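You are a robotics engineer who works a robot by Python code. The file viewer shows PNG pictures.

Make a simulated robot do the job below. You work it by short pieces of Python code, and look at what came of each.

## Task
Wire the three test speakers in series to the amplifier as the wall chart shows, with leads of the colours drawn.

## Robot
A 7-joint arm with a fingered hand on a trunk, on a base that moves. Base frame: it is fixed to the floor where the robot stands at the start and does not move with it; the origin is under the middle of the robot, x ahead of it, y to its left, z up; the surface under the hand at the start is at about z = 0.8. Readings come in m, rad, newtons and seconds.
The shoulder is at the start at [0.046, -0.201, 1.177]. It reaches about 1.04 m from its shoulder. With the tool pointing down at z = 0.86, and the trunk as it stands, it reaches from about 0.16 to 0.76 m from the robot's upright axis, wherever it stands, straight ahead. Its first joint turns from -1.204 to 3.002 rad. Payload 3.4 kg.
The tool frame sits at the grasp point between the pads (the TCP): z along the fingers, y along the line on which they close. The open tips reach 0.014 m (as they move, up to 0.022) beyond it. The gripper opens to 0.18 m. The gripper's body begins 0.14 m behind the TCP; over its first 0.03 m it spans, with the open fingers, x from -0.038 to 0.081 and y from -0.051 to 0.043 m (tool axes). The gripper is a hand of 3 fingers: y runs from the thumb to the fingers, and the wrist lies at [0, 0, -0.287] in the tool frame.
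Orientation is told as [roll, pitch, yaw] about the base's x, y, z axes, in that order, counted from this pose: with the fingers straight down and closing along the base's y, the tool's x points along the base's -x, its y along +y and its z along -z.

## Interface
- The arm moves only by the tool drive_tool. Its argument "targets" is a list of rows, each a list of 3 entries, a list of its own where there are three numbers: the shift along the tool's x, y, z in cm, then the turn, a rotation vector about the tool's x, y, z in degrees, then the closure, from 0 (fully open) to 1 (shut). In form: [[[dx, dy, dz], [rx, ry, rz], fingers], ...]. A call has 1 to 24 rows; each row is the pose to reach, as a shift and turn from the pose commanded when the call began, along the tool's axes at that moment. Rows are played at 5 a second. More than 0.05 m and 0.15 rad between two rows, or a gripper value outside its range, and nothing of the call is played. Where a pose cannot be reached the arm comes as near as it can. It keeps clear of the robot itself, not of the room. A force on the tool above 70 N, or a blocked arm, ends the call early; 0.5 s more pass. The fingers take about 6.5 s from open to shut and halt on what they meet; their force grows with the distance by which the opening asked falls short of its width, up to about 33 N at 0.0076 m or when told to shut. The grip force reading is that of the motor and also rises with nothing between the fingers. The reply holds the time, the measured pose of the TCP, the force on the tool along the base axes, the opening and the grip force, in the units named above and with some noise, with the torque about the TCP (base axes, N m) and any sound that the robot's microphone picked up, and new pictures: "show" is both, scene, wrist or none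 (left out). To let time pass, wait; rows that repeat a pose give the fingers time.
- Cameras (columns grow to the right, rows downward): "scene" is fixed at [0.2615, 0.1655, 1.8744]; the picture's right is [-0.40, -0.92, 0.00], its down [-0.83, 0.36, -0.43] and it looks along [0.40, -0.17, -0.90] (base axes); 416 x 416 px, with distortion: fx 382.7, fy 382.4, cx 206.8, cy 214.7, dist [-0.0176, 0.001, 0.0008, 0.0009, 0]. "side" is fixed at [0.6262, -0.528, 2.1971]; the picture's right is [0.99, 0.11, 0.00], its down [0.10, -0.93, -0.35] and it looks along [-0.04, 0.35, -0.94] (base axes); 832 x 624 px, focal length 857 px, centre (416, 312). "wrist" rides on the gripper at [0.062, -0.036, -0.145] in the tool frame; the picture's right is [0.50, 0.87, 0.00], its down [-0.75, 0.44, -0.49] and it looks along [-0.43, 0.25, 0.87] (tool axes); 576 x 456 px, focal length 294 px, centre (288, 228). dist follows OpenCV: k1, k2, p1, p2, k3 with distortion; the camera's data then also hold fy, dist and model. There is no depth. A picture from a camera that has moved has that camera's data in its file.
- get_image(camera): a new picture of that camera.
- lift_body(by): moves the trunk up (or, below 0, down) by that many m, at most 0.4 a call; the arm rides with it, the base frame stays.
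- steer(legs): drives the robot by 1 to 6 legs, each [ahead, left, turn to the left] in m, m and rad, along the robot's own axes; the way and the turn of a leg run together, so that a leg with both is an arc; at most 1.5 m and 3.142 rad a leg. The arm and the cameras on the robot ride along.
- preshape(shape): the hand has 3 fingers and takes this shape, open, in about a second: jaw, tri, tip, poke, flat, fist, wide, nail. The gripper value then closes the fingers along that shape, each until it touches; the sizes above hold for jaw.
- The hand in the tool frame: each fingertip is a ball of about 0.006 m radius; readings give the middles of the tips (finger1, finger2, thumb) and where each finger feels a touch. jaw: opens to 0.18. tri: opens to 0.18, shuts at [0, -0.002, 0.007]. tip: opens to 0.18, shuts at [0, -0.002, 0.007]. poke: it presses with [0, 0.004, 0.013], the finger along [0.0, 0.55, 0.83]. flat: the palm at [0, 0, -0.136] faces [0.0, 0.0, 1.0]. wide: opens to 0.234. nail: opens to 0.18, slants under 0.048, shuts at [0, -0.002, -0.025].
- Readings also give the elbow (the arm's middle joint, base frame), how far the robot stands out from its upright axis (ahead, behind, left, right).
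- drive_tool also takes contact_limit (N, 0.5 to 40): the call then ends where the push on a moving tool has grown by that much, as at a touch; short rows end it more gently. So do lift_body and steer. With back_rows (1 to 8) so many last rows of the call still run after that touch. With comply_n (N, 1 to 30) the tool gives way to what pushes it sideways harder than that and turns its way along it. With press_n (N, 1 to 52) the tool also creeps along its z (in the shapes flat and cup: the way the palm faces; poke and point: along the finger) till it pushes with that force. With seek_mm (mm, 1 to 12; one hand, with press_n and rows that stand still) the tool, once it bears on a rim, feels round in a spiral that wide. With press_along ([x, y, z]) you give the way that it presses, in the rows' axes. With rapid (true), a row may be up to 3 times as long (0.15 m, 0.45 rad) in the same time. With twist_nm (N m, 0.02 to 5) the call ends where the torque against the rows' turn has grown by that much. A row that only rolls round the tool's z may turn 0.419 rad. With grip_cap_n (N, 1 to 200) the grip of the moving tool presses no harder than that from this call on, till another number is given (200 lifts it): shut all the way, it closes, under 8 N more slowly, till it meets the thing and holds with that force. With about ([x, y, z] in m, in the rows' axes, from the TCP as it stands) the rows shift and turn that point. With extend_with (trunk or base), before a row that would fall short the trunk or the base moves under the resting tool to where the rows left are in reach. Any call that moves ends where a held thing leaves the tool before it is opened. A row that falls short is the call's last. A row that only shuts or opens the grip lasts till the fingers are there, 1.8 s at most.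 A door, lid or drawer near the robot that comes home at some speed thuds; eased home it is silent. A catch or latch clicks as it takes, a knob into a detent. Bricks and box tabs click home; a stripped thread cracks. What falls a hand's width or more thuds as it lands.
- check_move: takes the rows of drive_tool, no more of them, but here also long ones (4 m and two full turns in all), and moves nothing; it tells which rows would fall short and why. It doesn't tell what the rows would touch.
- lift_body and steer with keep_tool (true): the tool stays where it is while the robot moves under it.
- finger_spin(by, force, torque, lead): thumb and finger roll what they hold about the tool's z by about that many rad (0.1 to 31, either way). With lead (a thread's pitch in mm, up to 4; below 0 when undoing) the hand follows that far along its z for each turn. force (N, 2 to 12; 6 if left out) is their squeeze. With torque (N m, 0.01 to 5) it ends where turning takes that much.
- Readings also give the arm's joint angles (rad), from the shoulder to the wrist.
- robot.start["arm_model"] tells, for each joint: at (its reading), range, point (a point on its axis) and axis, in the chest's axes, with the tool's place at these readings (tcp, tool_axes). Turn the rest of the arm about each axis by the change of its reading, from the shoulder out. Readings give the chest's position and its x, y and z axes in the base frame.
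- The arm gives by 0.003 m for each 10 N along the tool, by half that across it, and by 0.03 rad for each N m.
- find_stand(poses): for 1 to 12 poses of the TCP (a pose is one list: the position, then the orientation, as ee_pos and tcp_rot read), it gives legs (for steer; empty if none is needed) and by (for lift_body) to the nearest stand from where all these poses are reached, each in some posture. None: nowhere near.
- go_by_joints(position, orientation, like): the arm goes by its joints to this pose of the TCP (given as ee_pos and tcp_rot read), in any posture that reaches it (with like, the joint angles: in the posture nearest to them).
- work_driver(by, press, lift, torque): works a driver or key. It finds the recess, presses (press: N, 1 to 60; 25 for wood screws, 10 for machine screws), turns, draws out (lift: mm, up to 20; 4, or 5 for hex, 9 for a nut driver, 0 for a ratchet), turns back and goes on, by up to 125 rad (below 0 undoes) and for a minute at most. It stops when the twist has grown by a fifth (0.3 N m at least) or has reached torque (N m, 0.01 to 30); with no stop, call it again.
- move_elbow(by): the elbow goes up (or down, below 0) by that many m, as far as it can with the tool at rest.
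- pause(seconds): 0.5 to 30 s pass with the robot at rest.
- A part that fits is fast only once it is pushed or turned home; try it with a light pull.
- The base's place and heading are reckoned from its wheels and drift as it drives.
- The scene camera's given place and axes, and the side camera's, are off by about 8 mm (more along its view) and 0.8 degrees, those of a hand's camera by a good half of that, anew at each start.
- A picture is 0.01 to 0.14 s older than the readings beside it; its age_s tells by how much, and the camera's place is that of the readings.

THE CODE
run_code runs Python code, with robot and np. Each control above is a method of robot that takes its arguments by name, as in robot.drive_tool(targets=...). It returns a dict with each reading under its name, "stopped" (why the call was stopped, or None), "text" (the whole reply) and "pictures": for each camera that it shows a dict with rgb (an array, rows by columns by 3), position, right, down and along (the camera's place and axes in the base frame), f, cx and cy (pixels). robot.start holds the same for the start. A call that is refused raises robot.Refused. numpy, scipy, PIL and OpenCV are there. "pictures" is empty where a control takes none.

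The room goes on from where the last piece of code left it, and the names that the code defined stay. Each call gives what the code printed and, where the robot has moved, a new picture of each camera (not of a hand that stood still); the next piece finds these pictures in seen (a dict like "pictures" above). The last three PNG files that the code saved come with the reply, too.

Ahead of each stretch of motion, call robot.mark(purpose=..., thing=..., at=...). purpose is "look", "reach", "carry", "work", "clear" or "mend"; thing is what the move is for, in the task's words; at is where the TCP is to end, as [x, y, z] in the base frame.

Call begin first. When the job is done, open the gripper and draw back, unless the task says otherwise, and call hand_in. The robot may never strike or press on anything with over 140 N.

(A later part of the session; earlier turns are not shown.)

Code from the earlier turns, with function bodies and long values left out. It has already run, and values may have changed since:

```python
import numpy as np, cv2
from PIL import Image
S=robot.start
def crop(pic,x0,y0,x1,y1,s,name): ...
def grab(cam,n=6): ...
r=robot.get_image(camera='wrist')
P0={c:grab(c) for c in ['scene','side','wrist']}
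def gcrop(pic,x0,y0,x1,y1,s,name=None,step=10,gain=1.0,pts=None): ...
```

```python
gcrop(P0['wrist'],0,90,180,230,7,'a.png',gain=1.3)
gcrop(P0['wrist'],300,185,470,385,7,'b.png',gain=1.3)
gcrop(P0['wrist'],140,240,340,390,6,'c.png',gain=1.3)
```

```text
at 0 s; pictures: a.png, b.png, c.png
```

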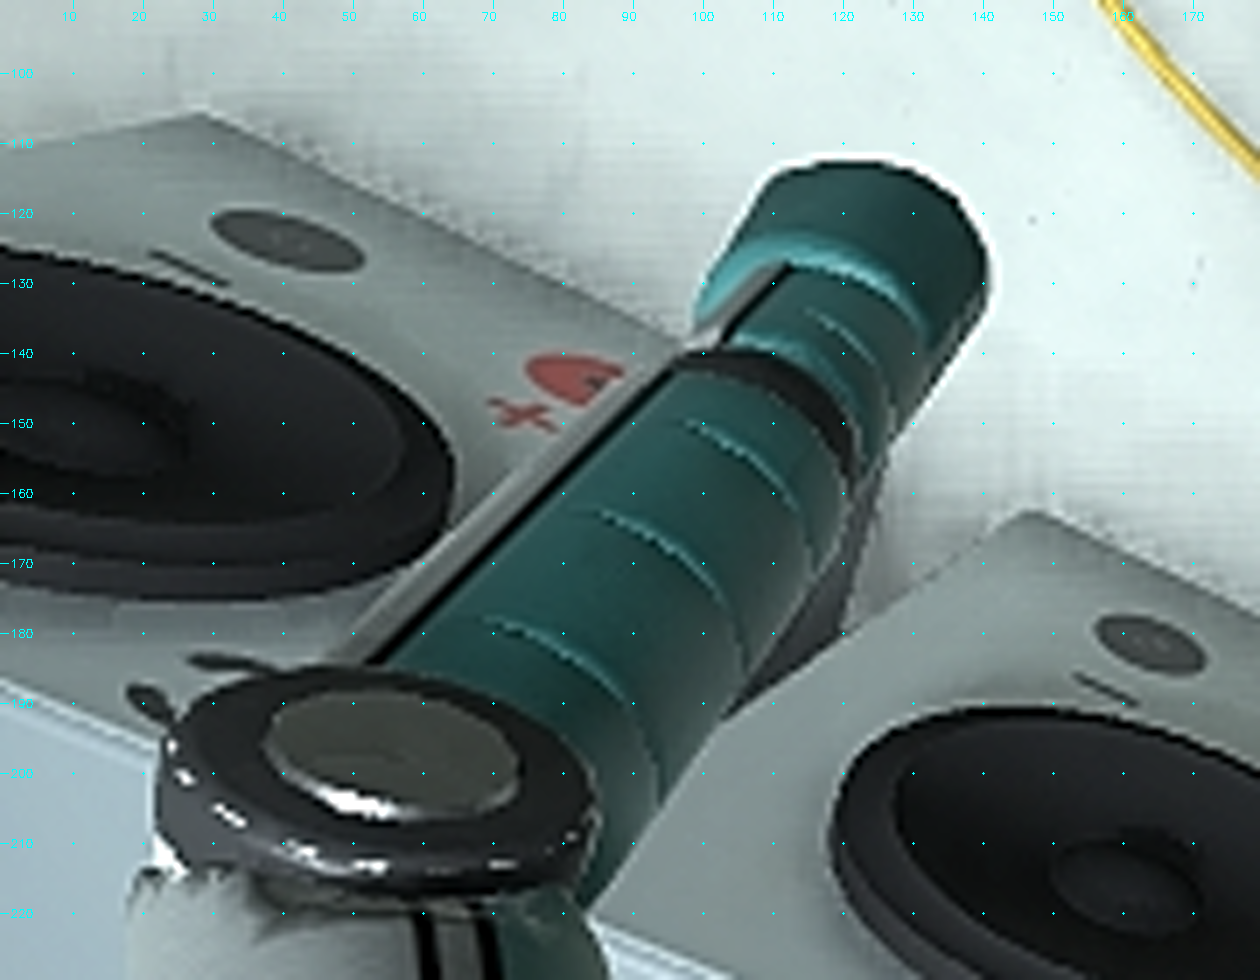

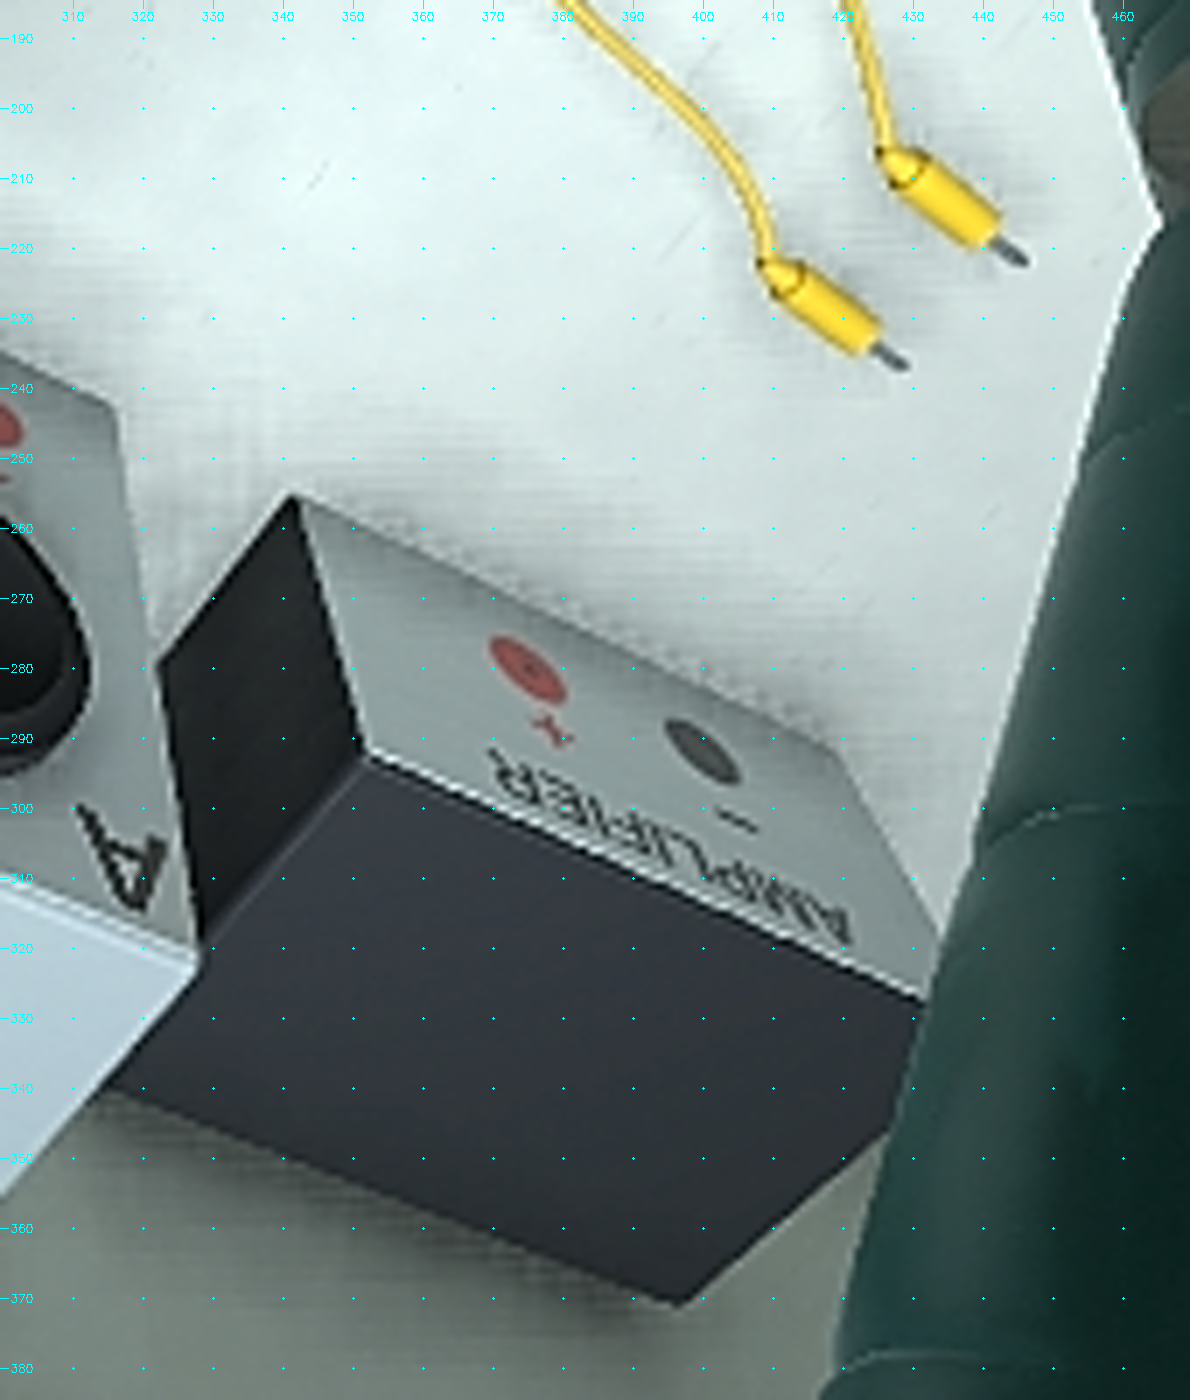

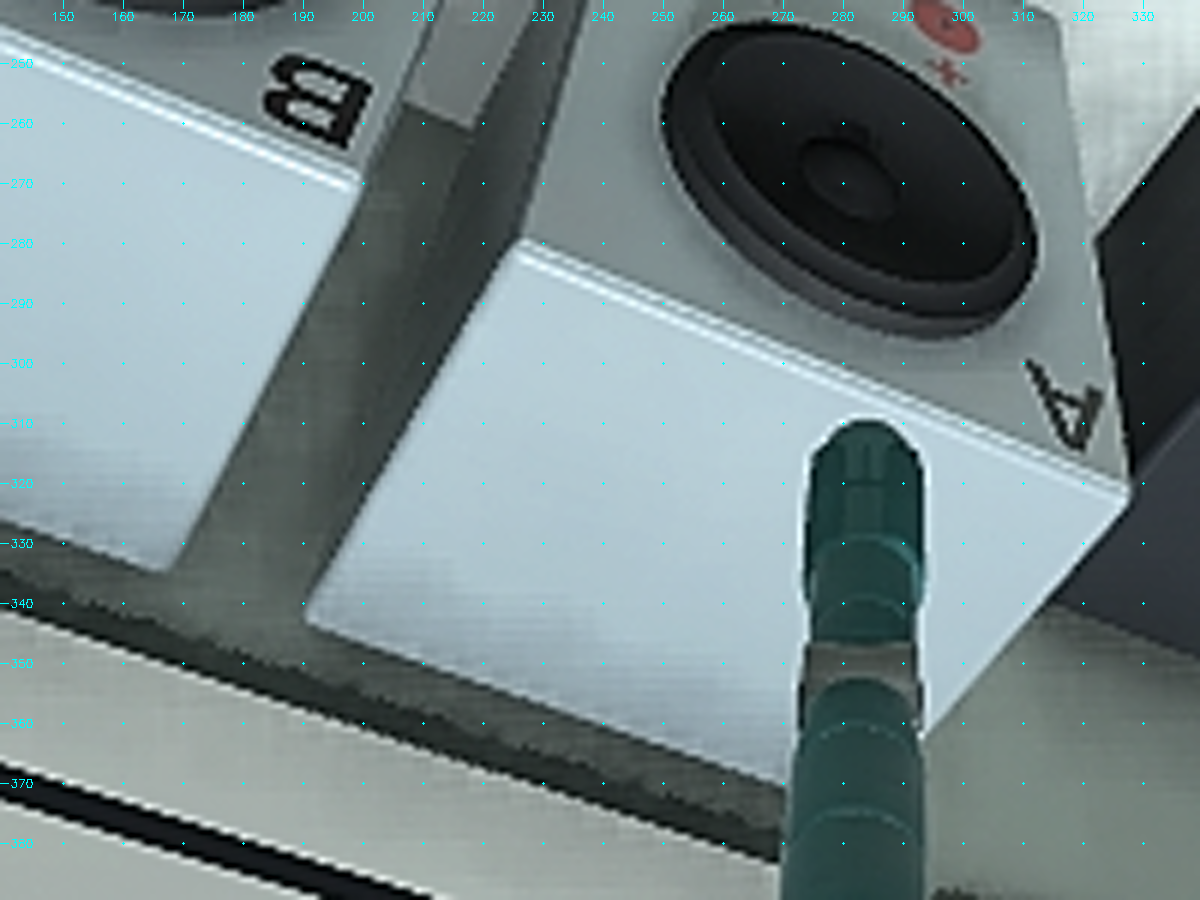

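```python
from scipy.spatial.transform import Rotation as Rot
from scipy.optimize import least_squares
np.set_printoptions(precision=4,suppress=True,linewidth=160)
def cp(x0,y0,s): return lambda X,Y:np.array([x0+X/s-.5,y0+Y/s-.5])
obs={'wrist':{},'side':{},'scene':{}}
def add(cam,f,d):
    for k,v in d.items(): obs[cam][k]=f(*v)
add('wrist',cp(195,55,7),{'K1t':(1168,253),'K1f':(1097,211),'K1r':(980,140),'K2t':(1070,437),'K2f':(997,396),'K2r':(885,333),'R1t':(1013,585),'R1f':(943,546),'R1r':(838,484),'R2t':(917,738),'R2f':(851,702),'R2r':(745,645),'Y1t':(390,757),'Y1f':(330,702),'Y1r':(238,617),'Y2t':(279,873),'Y2f':(222,820),'Y2r':(128,740)})
add('wrist',cp(300,185,7),{'Y3t':(1029,265),'Y3f':(988,234),'Y3r':(908,170),'Y4t':(908,368),'Y4f':(868,340),'Y4r':(786,280),'M_tbl':(680,1309)})
add('side',cp(300,170,5),{'K1t':(167,746),'K1f':(163,792),'K1r':(157,872),'R1t':(378,741),'R1f':(372,787),'R1r':(363,867),'R2t':(493,752),'R2f':(487,796),'R2r':(479,875),'Y1t':(649,1061),'Y1f':(629,1103),'Y1r':(598,1182),'Y2t':(758,1103),'Y2f':(740,1146),'Y2r':(710,1225),'Y3t':(541,102),'Y3f':(531,138),'Y3r':(512,207),'Y4t':(645,123),'Y4f':(636,160),'Y4r':(618,232)})
add('scene',cp(70,135,6.5),{'Y4t':(465,1005),'Y4f':(500,994),'Y3t':(486,1089),'Y3f':(521,1079),'R2f':(1034,825),'R1f':(1072,902),'K2f':(1117,957),'K1f':(1163,1034),'Y2f':(1160,553),'Y2t':(1127,557),'Y1f':(1175,629),
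 'M-':(341,768),'M+':(467,716),'A+':(811,571),'A-':(929,520),'B+':(1157,425),'M_tbl':(66,532),'M_tbr':(485,360),'M_tfr':(590,592),'M_tfl':(157,775),'M_bfr':(617,682),'M_bfl':(205,853),
 'A_tbl':(584,207),'A_tbr':(897,85),'A_tfr':(1026,308),'A_tfl':(703,447),'A_bfl':(728,634),'A_bfr':(1008,520),'B_tbl':(966,58),'B_bfl':(1073,492)})
add('side',cp(440,100,5),{'M_tfl':(298,163),'M_tbl':(665,193),'M_tbr':(643,698),'M_tfr':(267,664),'M_bfr':(237,802),'A_tfl':(278,708),'A_tbl':(692,746),'A_tbr':(682,1202),'A_tfr':(243,1162),'B_tfl':(238,1262),'B_tbl':(677,1300)})
add('side',cp(440,345,5),{'B_tfr':(207,535),'B_tbr':(666,581),'B_bfr':(160,659),'A_bfr':(198,130),'C_tfl':(200,649),'C_tbl':(659,691),'C_tbr':(645,1253),'C_tfr':(165,1202),'C_bfr':(120,1243)})
add('wrist',cp(130,150,4.5),{'B_bfr':(77,58),'B_bfl':(447,232),'A_bfr':(523,268),'A_bfl':(838,419),'M_bfr':(954,476),'M_tfr':(1000,641),'M_bfl':(1303,640),'B-':(154,144),'B+':(318,220),'A-':(616,360),'A+':(754,424),'M+':(1104,588),'M-':(1217,640)})
add('wrist',cp(140,240,6),{'A_tfr':(517,243),'A_tfl':(1133,490),'A_tbr':(303,620),'B_tfl':(362,185),'B_tbl':(170,574)})
add('wrist',cp(0,90,7),{'C_bfr':(203,112),'C-':(287,241),'C+':(597,383),'B_tfr':(592,922)})
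def orth(M):
    u,_,v=np.linalg.svd(M); return u@v
def camRT(P,d=None):
    R=orth(np.array([P['right'],P['down'],P['along']]).T); t=np.array(P['position'],float)
    if d is not None:
        t=t+R@d[:3]; R=R@Rot.from_rotvec(d[3:6]).as_matrix()
    return R,t
def proj(P,X,d=None):
    R,t=camRT(P,d); q=(np.atleast_2d(X)-t)@R
    x=q[:,0]/q[:,2]; y=q[:,1]/q[:,2]
    if 'dist' in P:
        k1,k2,p1,p2,k3=P['dist']; r2=x*x+y*y; g=1+k1*r2+k2*r2*r2
        x,y=x*g+2*p1*x*y+p2*(r2+2*x*x),y*g+p1*(r2+2*y*y)+2*p2*x*y
    o=np.stack([P['f']*x+P['cx']-.5,P.get('fy',P['f'])*y+P['cy']-.5],1)
    return o[0] if np.ndim(X)==1 else o
def ray(P,uv,d=None):
    R,t=camRT(P,d)
    x=(uv[0]+.5-P['cx'])/P['f']; y=(uv[1]+.5-P['cy'])/P.get('fy',P['f'])
    if 'dist' in P:
        x,y=cv2.undistortPoints(np.array([[[x,y]]]),np.eye(3),np.array(P['dist']))[0,0]
    v=R@np.array([x,y,1]); return t,v/np.linalg.norm(v)
def onz(P,uv,z,d=None):
    t,v=ray(P,uv,d); return t+v*(z-t[2])/v[2]
plugs=['K1','K2','R1','R2','Y1','Y2','Y3','Y4']
par=dict(zt=0.8,yaw=0.05,Mw=.18,Md=.12,Mh=.1,Sw=.14,Sd=.13,Sh=.17,Ms=.03,Ss=.03,Mz=.035,Sz=.03,pin=.016,body=.03)
for b,y in zip('MABC',[.2,-.0,-.18,-.36]): par[b+'x']=.7; par[b+'y']=y; par[b+'a']=0
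for p in plugs:
    q=onz(P0['wrist'],obs['wrist'][p+'f'],.806); par[p+'x'],par[p+'y'],par[p+'a']=q[0],q[1],1.5
keys=list(par)
def model(n,p):
    if n[:2] in plugs:
        a=p[n[:2]+'a']; s={'t':p['pin'],'f':0,'r':-p['body']}[n[2]]
        return np.array([p[n[:2]+'x']+s*np.cos(a),p[n[:2]+'y']+s*np.sin(a),p['zt']+.006])
    b=n[0]; T='M' if b=='M' else 'S'; a=p['yaw']+p[b+'a']
    if n[1]=='_':
        l=[p[T+'d']*(n[3]=='b'),p[T+'w']/2*(1 if n[4]=='l' else -1),p[T+'h']*(n[2]=='t')]
    else:
        sg=(1 if n[1]=='+' else -1)*(-1 if b=='M' else 1); l=[0,sg*p[T+'s'],p[T+'z']]
    return np.array([p[b+'x']+l[0]*np.cos(a)-l[1]*np.sin(a),p[b+'y']+l[0]*np.sin(a)+l[1]*np.cos(a),p['zt']+l[2]])
cams=['wrist','side','scene']
def res(x):
    p=dict(zip(keys,x)); D=x[len(keys):].reshape(3,6); r=[]
    for c,d in zip(cams,D):
        ns=list(obs[c]); X=np.array([model(n,p) for n in ns])
        r+=list(((proj(P0[c],X,d)-np.array([obs[c][n] for n in ns]))/0.5).ravel())
        k=.55 if c=='wrist' else 1
        r+=list(d[:3]/(k*np.array([.005,.005,.009])))+list(d[3:]/(k*.009))
    r+=[p[b+'a']/.01 for b in 'MABC']
    return np.array(r)
sol=least_squares(res,np.r_[[par[k] for k in keys],np.zeros(18)],loss='soft_l1',x_scale=.01)
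par=dict(zip(keys,sol.x)); D=dict(zip(cams,sol.x[len(keys):].reshape(3,6)))
sd=np.sqrt(np.diag(np.linalg.inv(sol.jac.T@sol.jac)))
print({k:(round(par[k],4),round(s,4)) for k,s in zip(keys,sd)}); print(D, np.sqrt(np.mean(sol.fun**2)))
for n in ['M-','M+','A+','A-','B+','B-','C+','C-']: print(n,model(n,par))
```

```text
{'zt': (np.float64(0.7894), np.float64(0.0097)), 'yaw': (np.float64(0.0224), np.float64(0.0068)), 'Mw': (np.float64(0.1968), np.float64(0.003)), 'Md': (np.float64(0.1271), np.float64(0.0021)), 'Mh': (np.float64(0.1074), np.float64(0.0019)), 'Sw': (np.float64(0.1478), np.float64(0.0022)), 'Sd': (np.float64(0.1283), np.float64(0.0019)), 'Sh': (np.float64(0.197), np.float64(0.003)), 'Ms': (np.float64(0.0302), np.float64(0.0009)), 'Ss': (np.float64(0.0304), np.float64(0.0006)), 'Mz': (np.float64(0.0374), np.float64(0.0013)), 'Sz': (np.float64(0.0374), np.float64(0.0011)), 'pin': (np.float64(0.0169), np.float64(0.0004)), 'body': (np.float64(0.0287), np.float64(0.0006)), 'Mx': (np.float64(0.6983), np.float64(0.0053)), 'My': (np.float64(0.2135), np.float64(0.0061)), 'Ma': (np.float64(-0.0013), np.float64(0.0058)), 'Ax': (np.float64(0.7026), np.float64(0.0052)), 'Ay': (np.float64(-0.0178), np.float64(0.0035)), 'Aa': (np.float64(-0.0012), np.float64(0.0057)), 'Bx': (np.float64(0.7065), np.float64(0.0052)), 'By': (np.float64(-0.1979), np.float64(0.0031)), 'Ba': (np.float64(0.0011), np.float64(0.0058)), 'Cx': (np.float64(0.71), np.float64(0.0054)), 'Cy': (np.float64(-0.3785), np.float64(0.0047)), 'Ca': (np.float64(0.0013), np.float64(0.0059)), 'K1x': (np.float64(0.4462), np.float64(0.0036)), 'K1y': (np.float64(-0.0472), np.float64(0.0032)), 'K1a': (np.float64(1.6273), np.float64(0.0178)), 'K2x': (np.float64(0.4859), np.float64(0.0036)), 'K2y': (np.float64(-0.0441), np.float64(0.0032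)), 'K2a': (np.float64(1.6246), np.float64(0.0228)), 'R1x': (np.float64(0.5175), np.float64(0.0037)), 'R1y': (np.float64(-0.0368), np.float64(0.0033)), 'R1a': (np.float64(1.5946), np.float64(0.0191)), 'R2x': (np.float64(0.5573), np.float64(0.0039)), 'R2y': (np.float64(-0.0359), np.float64(0.0033)), 'R2a': (np.float64(1.5969), np.float64(0.0194)), 'Y1x': (np.float64(0.6176), np.float64(0.0044)), 'Y1y': (np.float64(-0.1392), np.float64(0.003)), 'Y1a': (np.float64(1.3022), np.float64(0.0199)), 'Y2x': (np.float64(0.6561), np.float64(0.0047)), 'Y2y': (np.float64(-0.1496), np.float64(0.003)), 'Y2a': (np.float64(1.3067), np.float64(0.0192)), 'Y3x': (np.float64(0.5418), np.float64(0.0041)), 'Y3y': (np.float64(0.219), np.float64(0.0062)), 'Y3a': (np.float64(1.4603), np.float64(0.0209)), 'Y4x': (np.float64(0.581), np.float64(0.0043)), 'Y4y': (np.float64(0.2141), np.float64(0.0061)), 'Y4a': (np.float64(1.4717), np.float64(0.0223))}
{'wrist': array([ 0.0004,  0.0001, -0.0032, -0.0003, -0.0031,  0.0005]), 'side': array([ 0.0103,  0.0049,  0.0122,  0.0091,  0.0053, -0.0042]), 'scene': array([ 0.0001,  0.0033, -0.0113, -0.0059,  0.0009,  0.0034])} 2.036847128747415
M- [0.6977 0.2438 0.8267]
M+ [0.699  0.1833 0.8267]
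A+ [0.702  0.0125 0.8268]
A- [ 0.7033 -0.0482  0.8268]
B+ [ 0.7058 -0.1676  0.8268]
B- [ 0.7072 -0.2283  0.8268]
C+ [ 0.7093 -0.3481  0.8268]
C- [ 0.7107 -0.4088  0.8268]
at 0 s; pictures: none, as the robot has not moved
```

```python
R0=np.diag([-1.,1,-1])
def rpy2R(r): return Rot.from_euler('xyz',r).as_matrix()@R0
def R2rpy(R): return Rot.from_matrix(R@R0.T).as_euler('xyz')
def pose(r): return np.array(r['ee_pos'],float),rpy2R(r['tcp_rot'])
p0,Rs=pose(S)
Rc,tc=camRT(P0['wrist'])
print('cam in tool',Rs.T@(tc-p0),Rs.T@Rc)
def toolray(P,uv,p,R,d=None):
    t,v=ray(P,uv,d); return R.T@(t-p),R.T@v
for nm,uv,x in [('knuckle cap',(55.5,197),.008),('j2',(108,143),.006),('tip',(123,126),0)]:
    t,v=toolray(P0['wrist'],uv,p0,Rs); print(nm,t+v*(x-t[0])/v[0])
for f in S['fingertips']: print(proj(P0['wrist'],p0+Rs@np.array(f)))
# hand frame: finger1 on top, pinch between thumb and finger2
U=np.array([np.cos(np.pi/6),.5,0]); Zt=np.array([0,0,1.]); Lt=np.cross(U,Zt)
def handR(az,th,roll=0):
    f=np.array([np.cos(az),np.sin(az),0]); up=np.array([0,0,1.])
    z=f*np.sin(th)-up*np.cos(th); u=f*np.cos(th)+up*np.sin(th)
    R=np.array([u,np.cross(u,z),z]).T@np.array([U,Lt,Zt])
    return Rot.from_rotvec(f*roll).as_matrix()@R
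print(Lt,np.linalg.det(handR(0,.9)),handR(0,.9)@Lt)
def row(pc,Rc,p,R,g): return [list(map(float,Rc.T@(p-pc)*100)),list(map(float,np.degrees(Rot.from_matrix(Rc.T@R).as_rotvec()))),float(g)]
th=np.radians(50)
for nm,sk in [('R2','A+'),('R1','M+'),('Y4','A-'),('Y3','B+'),('Y2','B-'),('Y1','C+'),('K2','C-'),('K1','M-')]:
    a=model(nm+'r',par); b=model(sk,par)-[.02,0,0]
    Ra=handR(par[nm+'a'],th); Rb=handR(.02,th)
    rows=[row(p0,Rs,a+[0,0,.08],Ra,0),row(p0,Rs,a,Ra,0),row(p0,Rs,a+[0,0,.05],Ra,0),row(p0,Rs,b-[.05,0,0],Rb,0),row(p0,Rs,b,Rb,0)]
    r=robot.check_move(targets=rows); print(nm,sk,r['text'])
```

```text
cam in tool [ 0.0632 -0.034  -0.1442] [[ 0.5001 -0.7533 -0.4272]
 [ 0.866   0.4357  0.2455]
 [ 0.0012 -0.4927  0.8702]]
knuckle cap [ 0.008  -0.0699 -0.0759]
j2 [ 0.006  -0.0794 -0.0321]
tip [ 0.     -0.0892  0.0029]
[453.3768 117.5203]
[285.0359 325.9276]
[113.4863 115.7813]
[ 0.5   -0.866  0.   ] 1.0 [0. 1. 0.]
R2 A+ every row is in reach
fingertips at the last pose, as now bent (base frame): [[0.748, 0.016, 0.897], [0.657, -0.069, 0.786], [0.654, 0.097, 0.786]]
R1 M+ every row is in reach
fingertips at the last pose, as now bent (base frame): [[0.745, 0.186, 0.896], [0.654, 0.101, 0.786], [0.651, 0.268, 0.786]]
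Y4 A- every row is in reach
fingertips at the last pose, as now bent (base frame): [[0.749, -0.045, 0.897], [0.659, -0.13, 0.787], [0.655, 0.036, 0.786]]
Y3 B+ every row is in reach
fingertips at the last pose, as now bent (base frame): [[0.752, -0.165, 0.897], [0.661, -0.25, 0.787], [0.658, -0.083, 0.786]]
Y2 B- every row is in reach
fingertips at the last pose, as now bent (base frame): [[0.753, -0.225, 0.897], [0.662, -0.31, 0.787], [0.659, -0.144, 0.787]]
Y1 C+ every row is in reach
fingertips at the last pose, as now bent (base frame): [[0.755, -0.345, 0.897], [0.664, -0.43, 0.787], [0.661, -0.264, 0.787]]
K2 C- every row is in reach
fingertips at the last pose, as now bent (base frame): [[0.756, -0.406, 0.897], [0.666, -0.491, 0.787], [0.662, -0.325, 0.787]]
K1 M- every row is in reach
fingertips at the last pose, as now bent (base frame): [[0.744, 0.247, 0.896], [0.653, 0.162, 0.786], [0.65, 0.328, 0.786]]
at 0 s; pictures: scene, wrist, side
```

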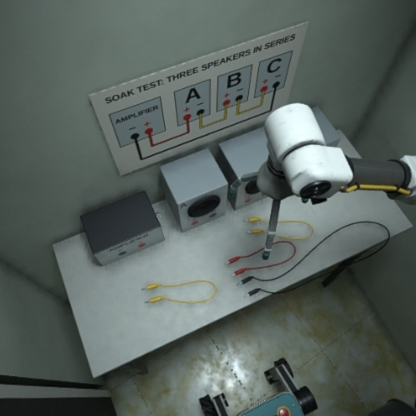

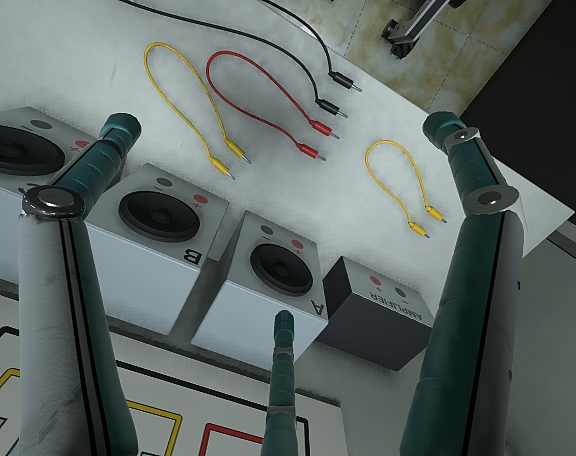

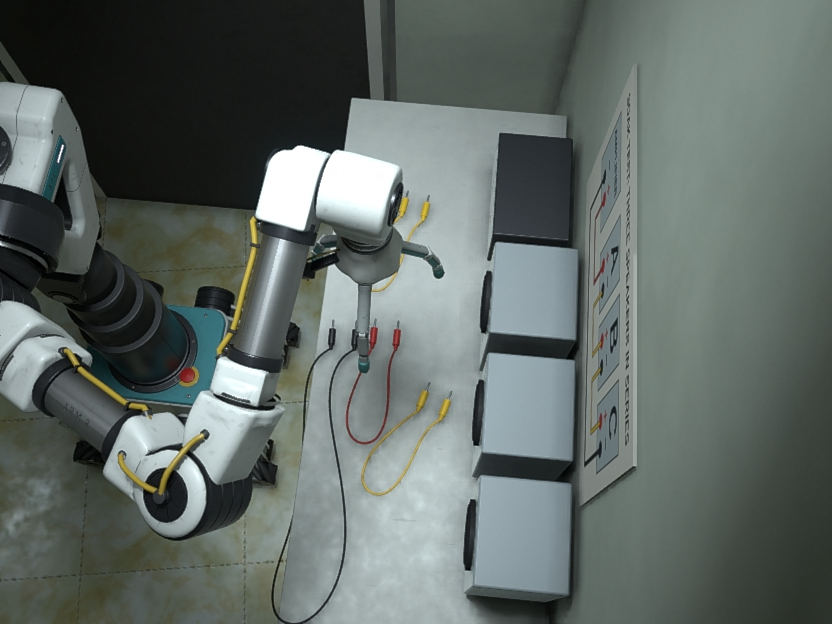

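```python
from scipy.spatial.transform import Slerp
CMD={'p':p0.copy(),'R':rpy2R([0,0,0]),'g':0.0}
LOG=[]
def brief(r):
    p,R=pose(r)
    print('stop:',r['stopped'],'| ee',p,'err mm',(p-CMD['p'])*1e3,'rot err',Rot.from_matrix(R@CMD['R'].T).as_rotvec(),'F',r['contact_force'],'w',r['gripper_width'],'gf',r['gripper_force'])
    for l in r['text'].split('\n'):
        if not l.startswith(('clock','ee_pos','tcp_rot','contact_force','gripper_','shape','elbow','trunk','robot x','stands','chest')): print('   ',l)
def play(poses,quiet=False,**kw):
    rows=[row(CMD['p'],CMD['R'],p,R,g) for p,R,g in poses]
    r=robot.drive_tool(targets=rows,**kw)
    CMD['p'],CMD['R'],CMD['g']=np.array(poses[-1][0],float),poses[-1][1],poses[-1][2]
    LOG.append((dict(CMD),r))
    if not quiet: brief(r)
    if r['stopped'] or 'press_n' in kw: CMD['p']=pose(r)[0]
    globals()['LAST']=r
    return r
def bez(pts,s):
    q=[np.array(p,float) for p in pts]
    while len(q)>1: q=[a+(b-a)*s for a,b in zip(q[:-1],q[1:])]
    return q[0]
def path(p,R=None,g=None,ctrl=(),n=None,vmax=.035,wmax=.12,rs=(0,1),gs=(0,1)):
    R=CMD['R'] if R is None else R; g=CMD['g'] if g is None else g
    pts=[CMD['p'],*ctrl,p]; ss=np.linspace(0,1,200); B=np.array([bez(pts,s) for s in ss])
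    L=np.r_[0,np.cumsum(np.linalg.norm(np.diff(B,axis=0),axis=1))]+ss*1e-9
    sl=Slerp([0,1],Rot.from_matrix([CMD['R'],R]))
    for m in ([n] if n else range(2,100)):
        t=np.arange(m+1)/m; e=.35*t+.65*t*t*(3-2*t)
        P=[bez(pts,np.interp(x*L[-1],L,ss)) for x in e]
        er=np.clip((e-rs[0])/(rs[1]-rs[0]),0,1); Q=sl(er)
        if np.linalg.norm(np.diff(P,axis=0),axis=1).max()<=vmax and (Q[1:]*Q[:-1].inv()).magnitude().max()<=wmax: break
    G=CMD['g']+(g-CMD['g'])*np.clip((t-gs[0])/(gs[1]-gs[0]),0,1)
    return [(P[i],Q[i].as_matrix(),G[i]) for i in range(1,m+1)]
TH=np.radians(55)
PIN=-0.007*U+0.007*Zt
VIEWS=[dict(P=P0['wrist'],r=S)]
def look(n=5):
    P=grab('wrist',n); VIEWS.append(dict(P=P,r=LAST,cmd=dict(CMD))); return P
a=par['R2a']; f=np.array([np.cos(a),np.sin(a),0])
Rg=handR(a,TH); pg=model('R2f',par)-.021*f-Rg@PIN
robot.mark(purpose='reach',thing='red lead, first plug',at=pg.tolist())
r=play(path(pg+[0,0,.10]-.03*f,Rg,.75,n=24))
P=look(); gcrop(P,0,0,576,456,2.5,'a.png',step=40)
```

```text
stop: None | ee [ 0.5579 -0.0873  0.9035] err mm [-0.7394  1.2551 -1.616 ] rot err [ 0.0012  0.0034 -0.0034] F [1.0, -0.3, 0.2] w 0.0454 gf 0.1
    torque: [0.0, -0.01, 0.0]
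    fingertips: [[0.0251, 0.0151, 0.0076], [-0.0255, 0.0153, 0.007], [0.0005, -0.0294, 0.0069]]
    joint angles: [1.321, 1.045, -1.297, 1.871, 2.182, -0.984, 0.019]
    joints allow a turn about the tool's z of: [3.491, -3.142]
at 5 s; pictures: scene, wrist, side, a.png
```

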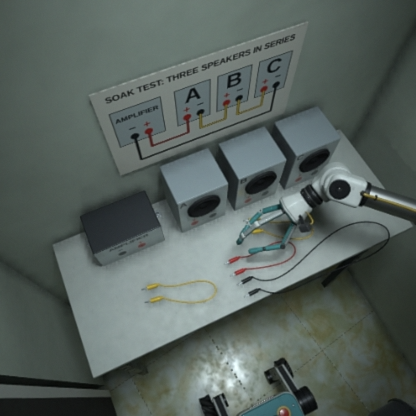

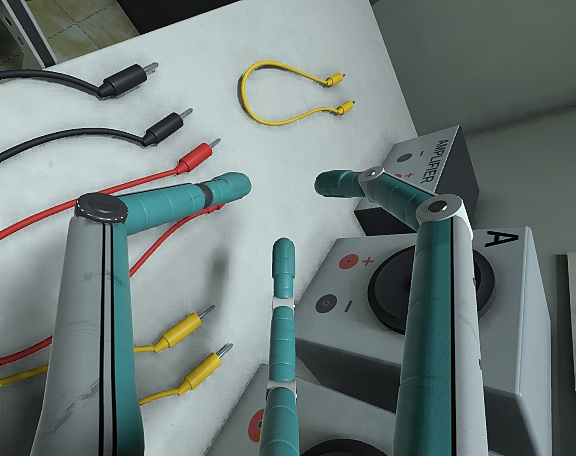

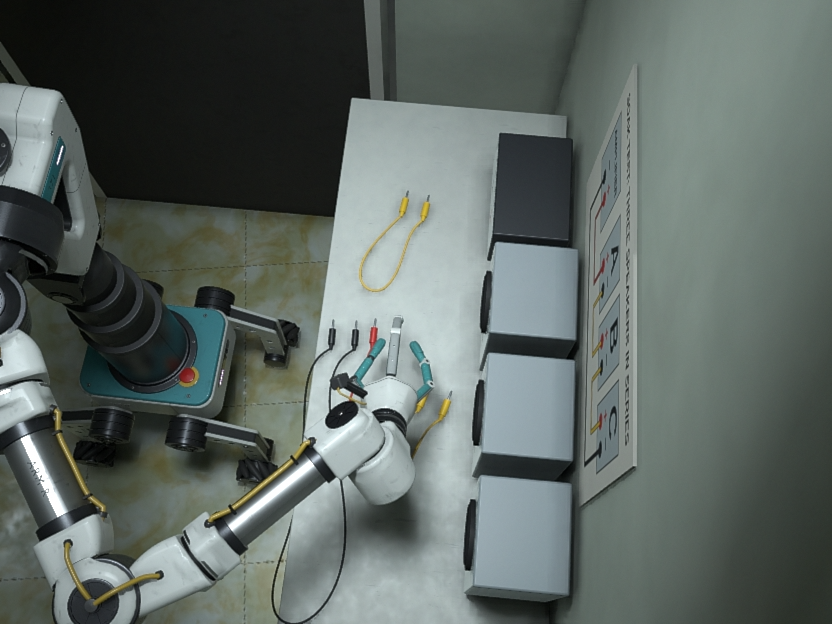

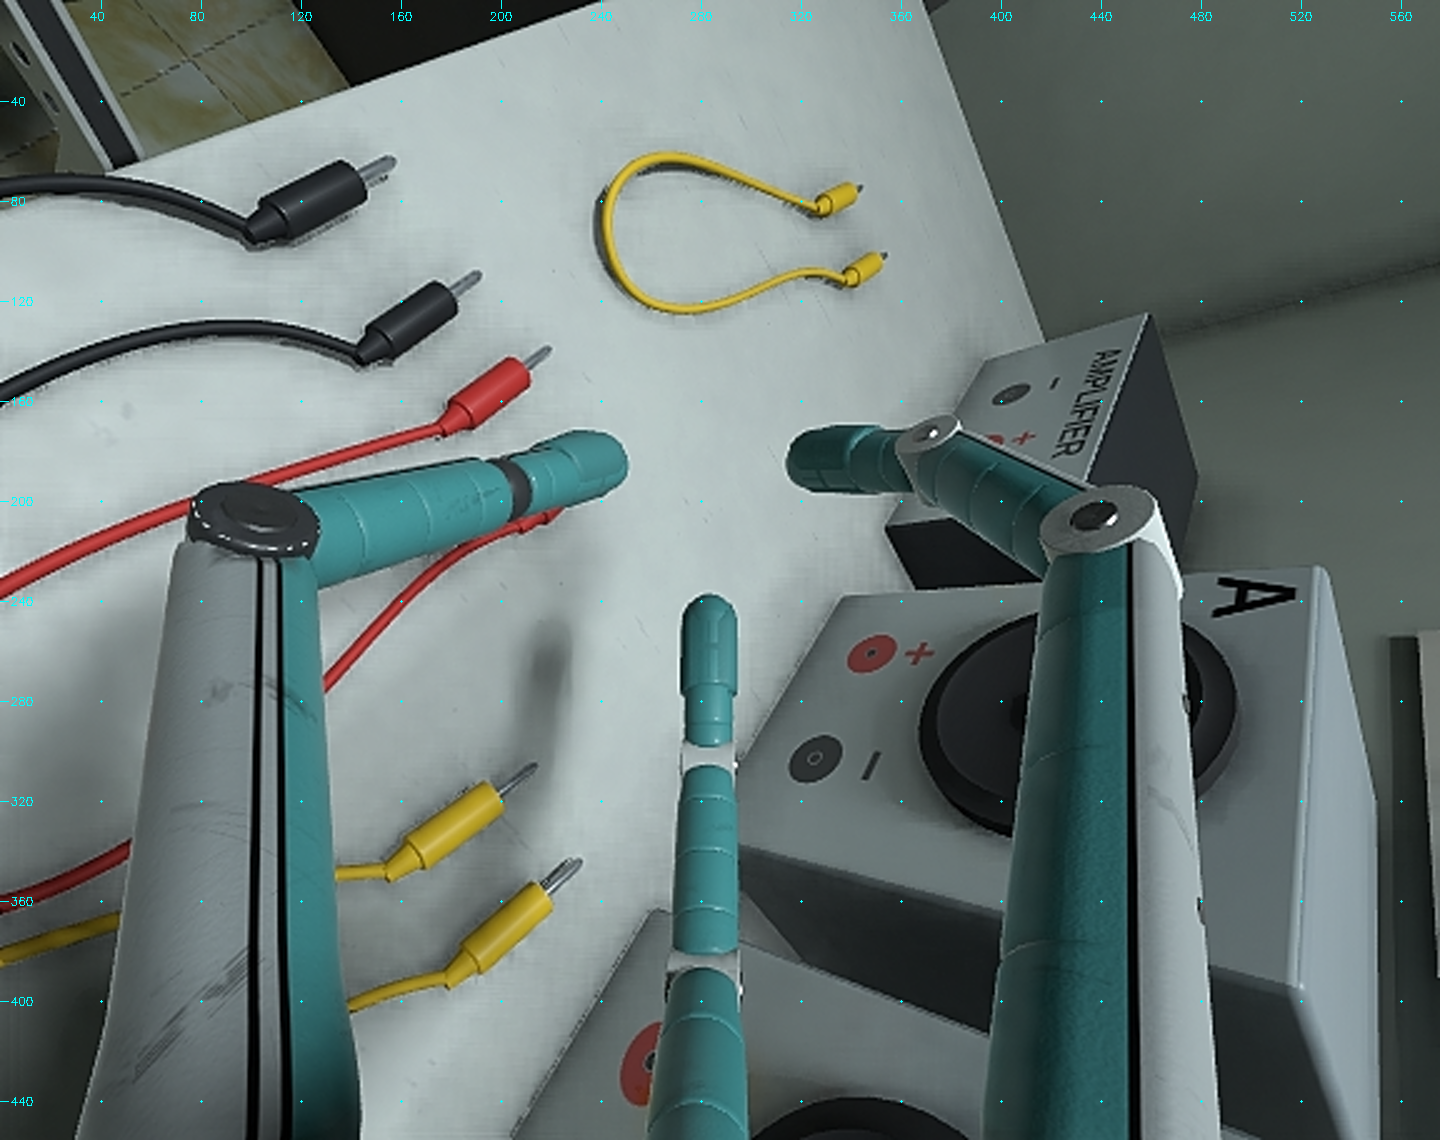

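```python
P=VIEWS[1]['P']
gcrop(P,85,50,265,215,7,'a.png')
gcrop(P,140,225,360,445,6,'b.png')
gcrop(P,300,60,545,250,5.5,'c.png')
p,R=pose(LAST); Rc,tc=camRT(P); print(R.T@(tc-p), CMD['R'].T@(tc-CMD['p'])); print(LAST['text'])
for i in range(3): print(robot.get_image(camera='wrist')['pictures']['wrist']['position'])
```

```text
[ 0.0619 -0.0356 -0.1451] [ 0.0618 -0.0365 -0.1431]
clock: 5.5
ee_pos: [0.5579, -0.0873, 0.9035]
tcp_rot: [0.618, 0.792, -0.761]
contact_force: [1.0, -0.3, 0.2]
torque: [0.0, -0.01, 0.0]
gripper_width: 0.0454
gripper_force: 0.1
shape: jaw
fingertips: [[0.0251, 0.0151, 0.0076], [-0.0255, 0.0153, 0.007], [0.0005, -0.0294, 0.0069]]
joint angles: [1.321, 1.045, -1.297, 1.871, 2.182, -0.984, 0.019]
elbow: [0.2562, -0.5186, 1.1156]
joints allow a turn about the tool's z of: [3.491, -3.142]
trunk travel left (down, up): [-0.285, 0.257]
robot x, y, heading: [0.0008, -0.0007, -0.001]
stands out: [0.63, 0.255, 0.235, 0.602]
chest position: [0.0289, -0.0061, 1.1778]
chest axes: [[0.996, 0.0004, -0.0894], [0.0, 1.0, 0.0049], [0.0894, -0.0049, 0.996]]
[ 0.4987 -0.1871  1.0161]
[ 0.4987 -0.1871  1.0161]
[ 0.4987 -0.1871  1.0161]
at 5 s; pictures: a.png, b.png, c.png
```

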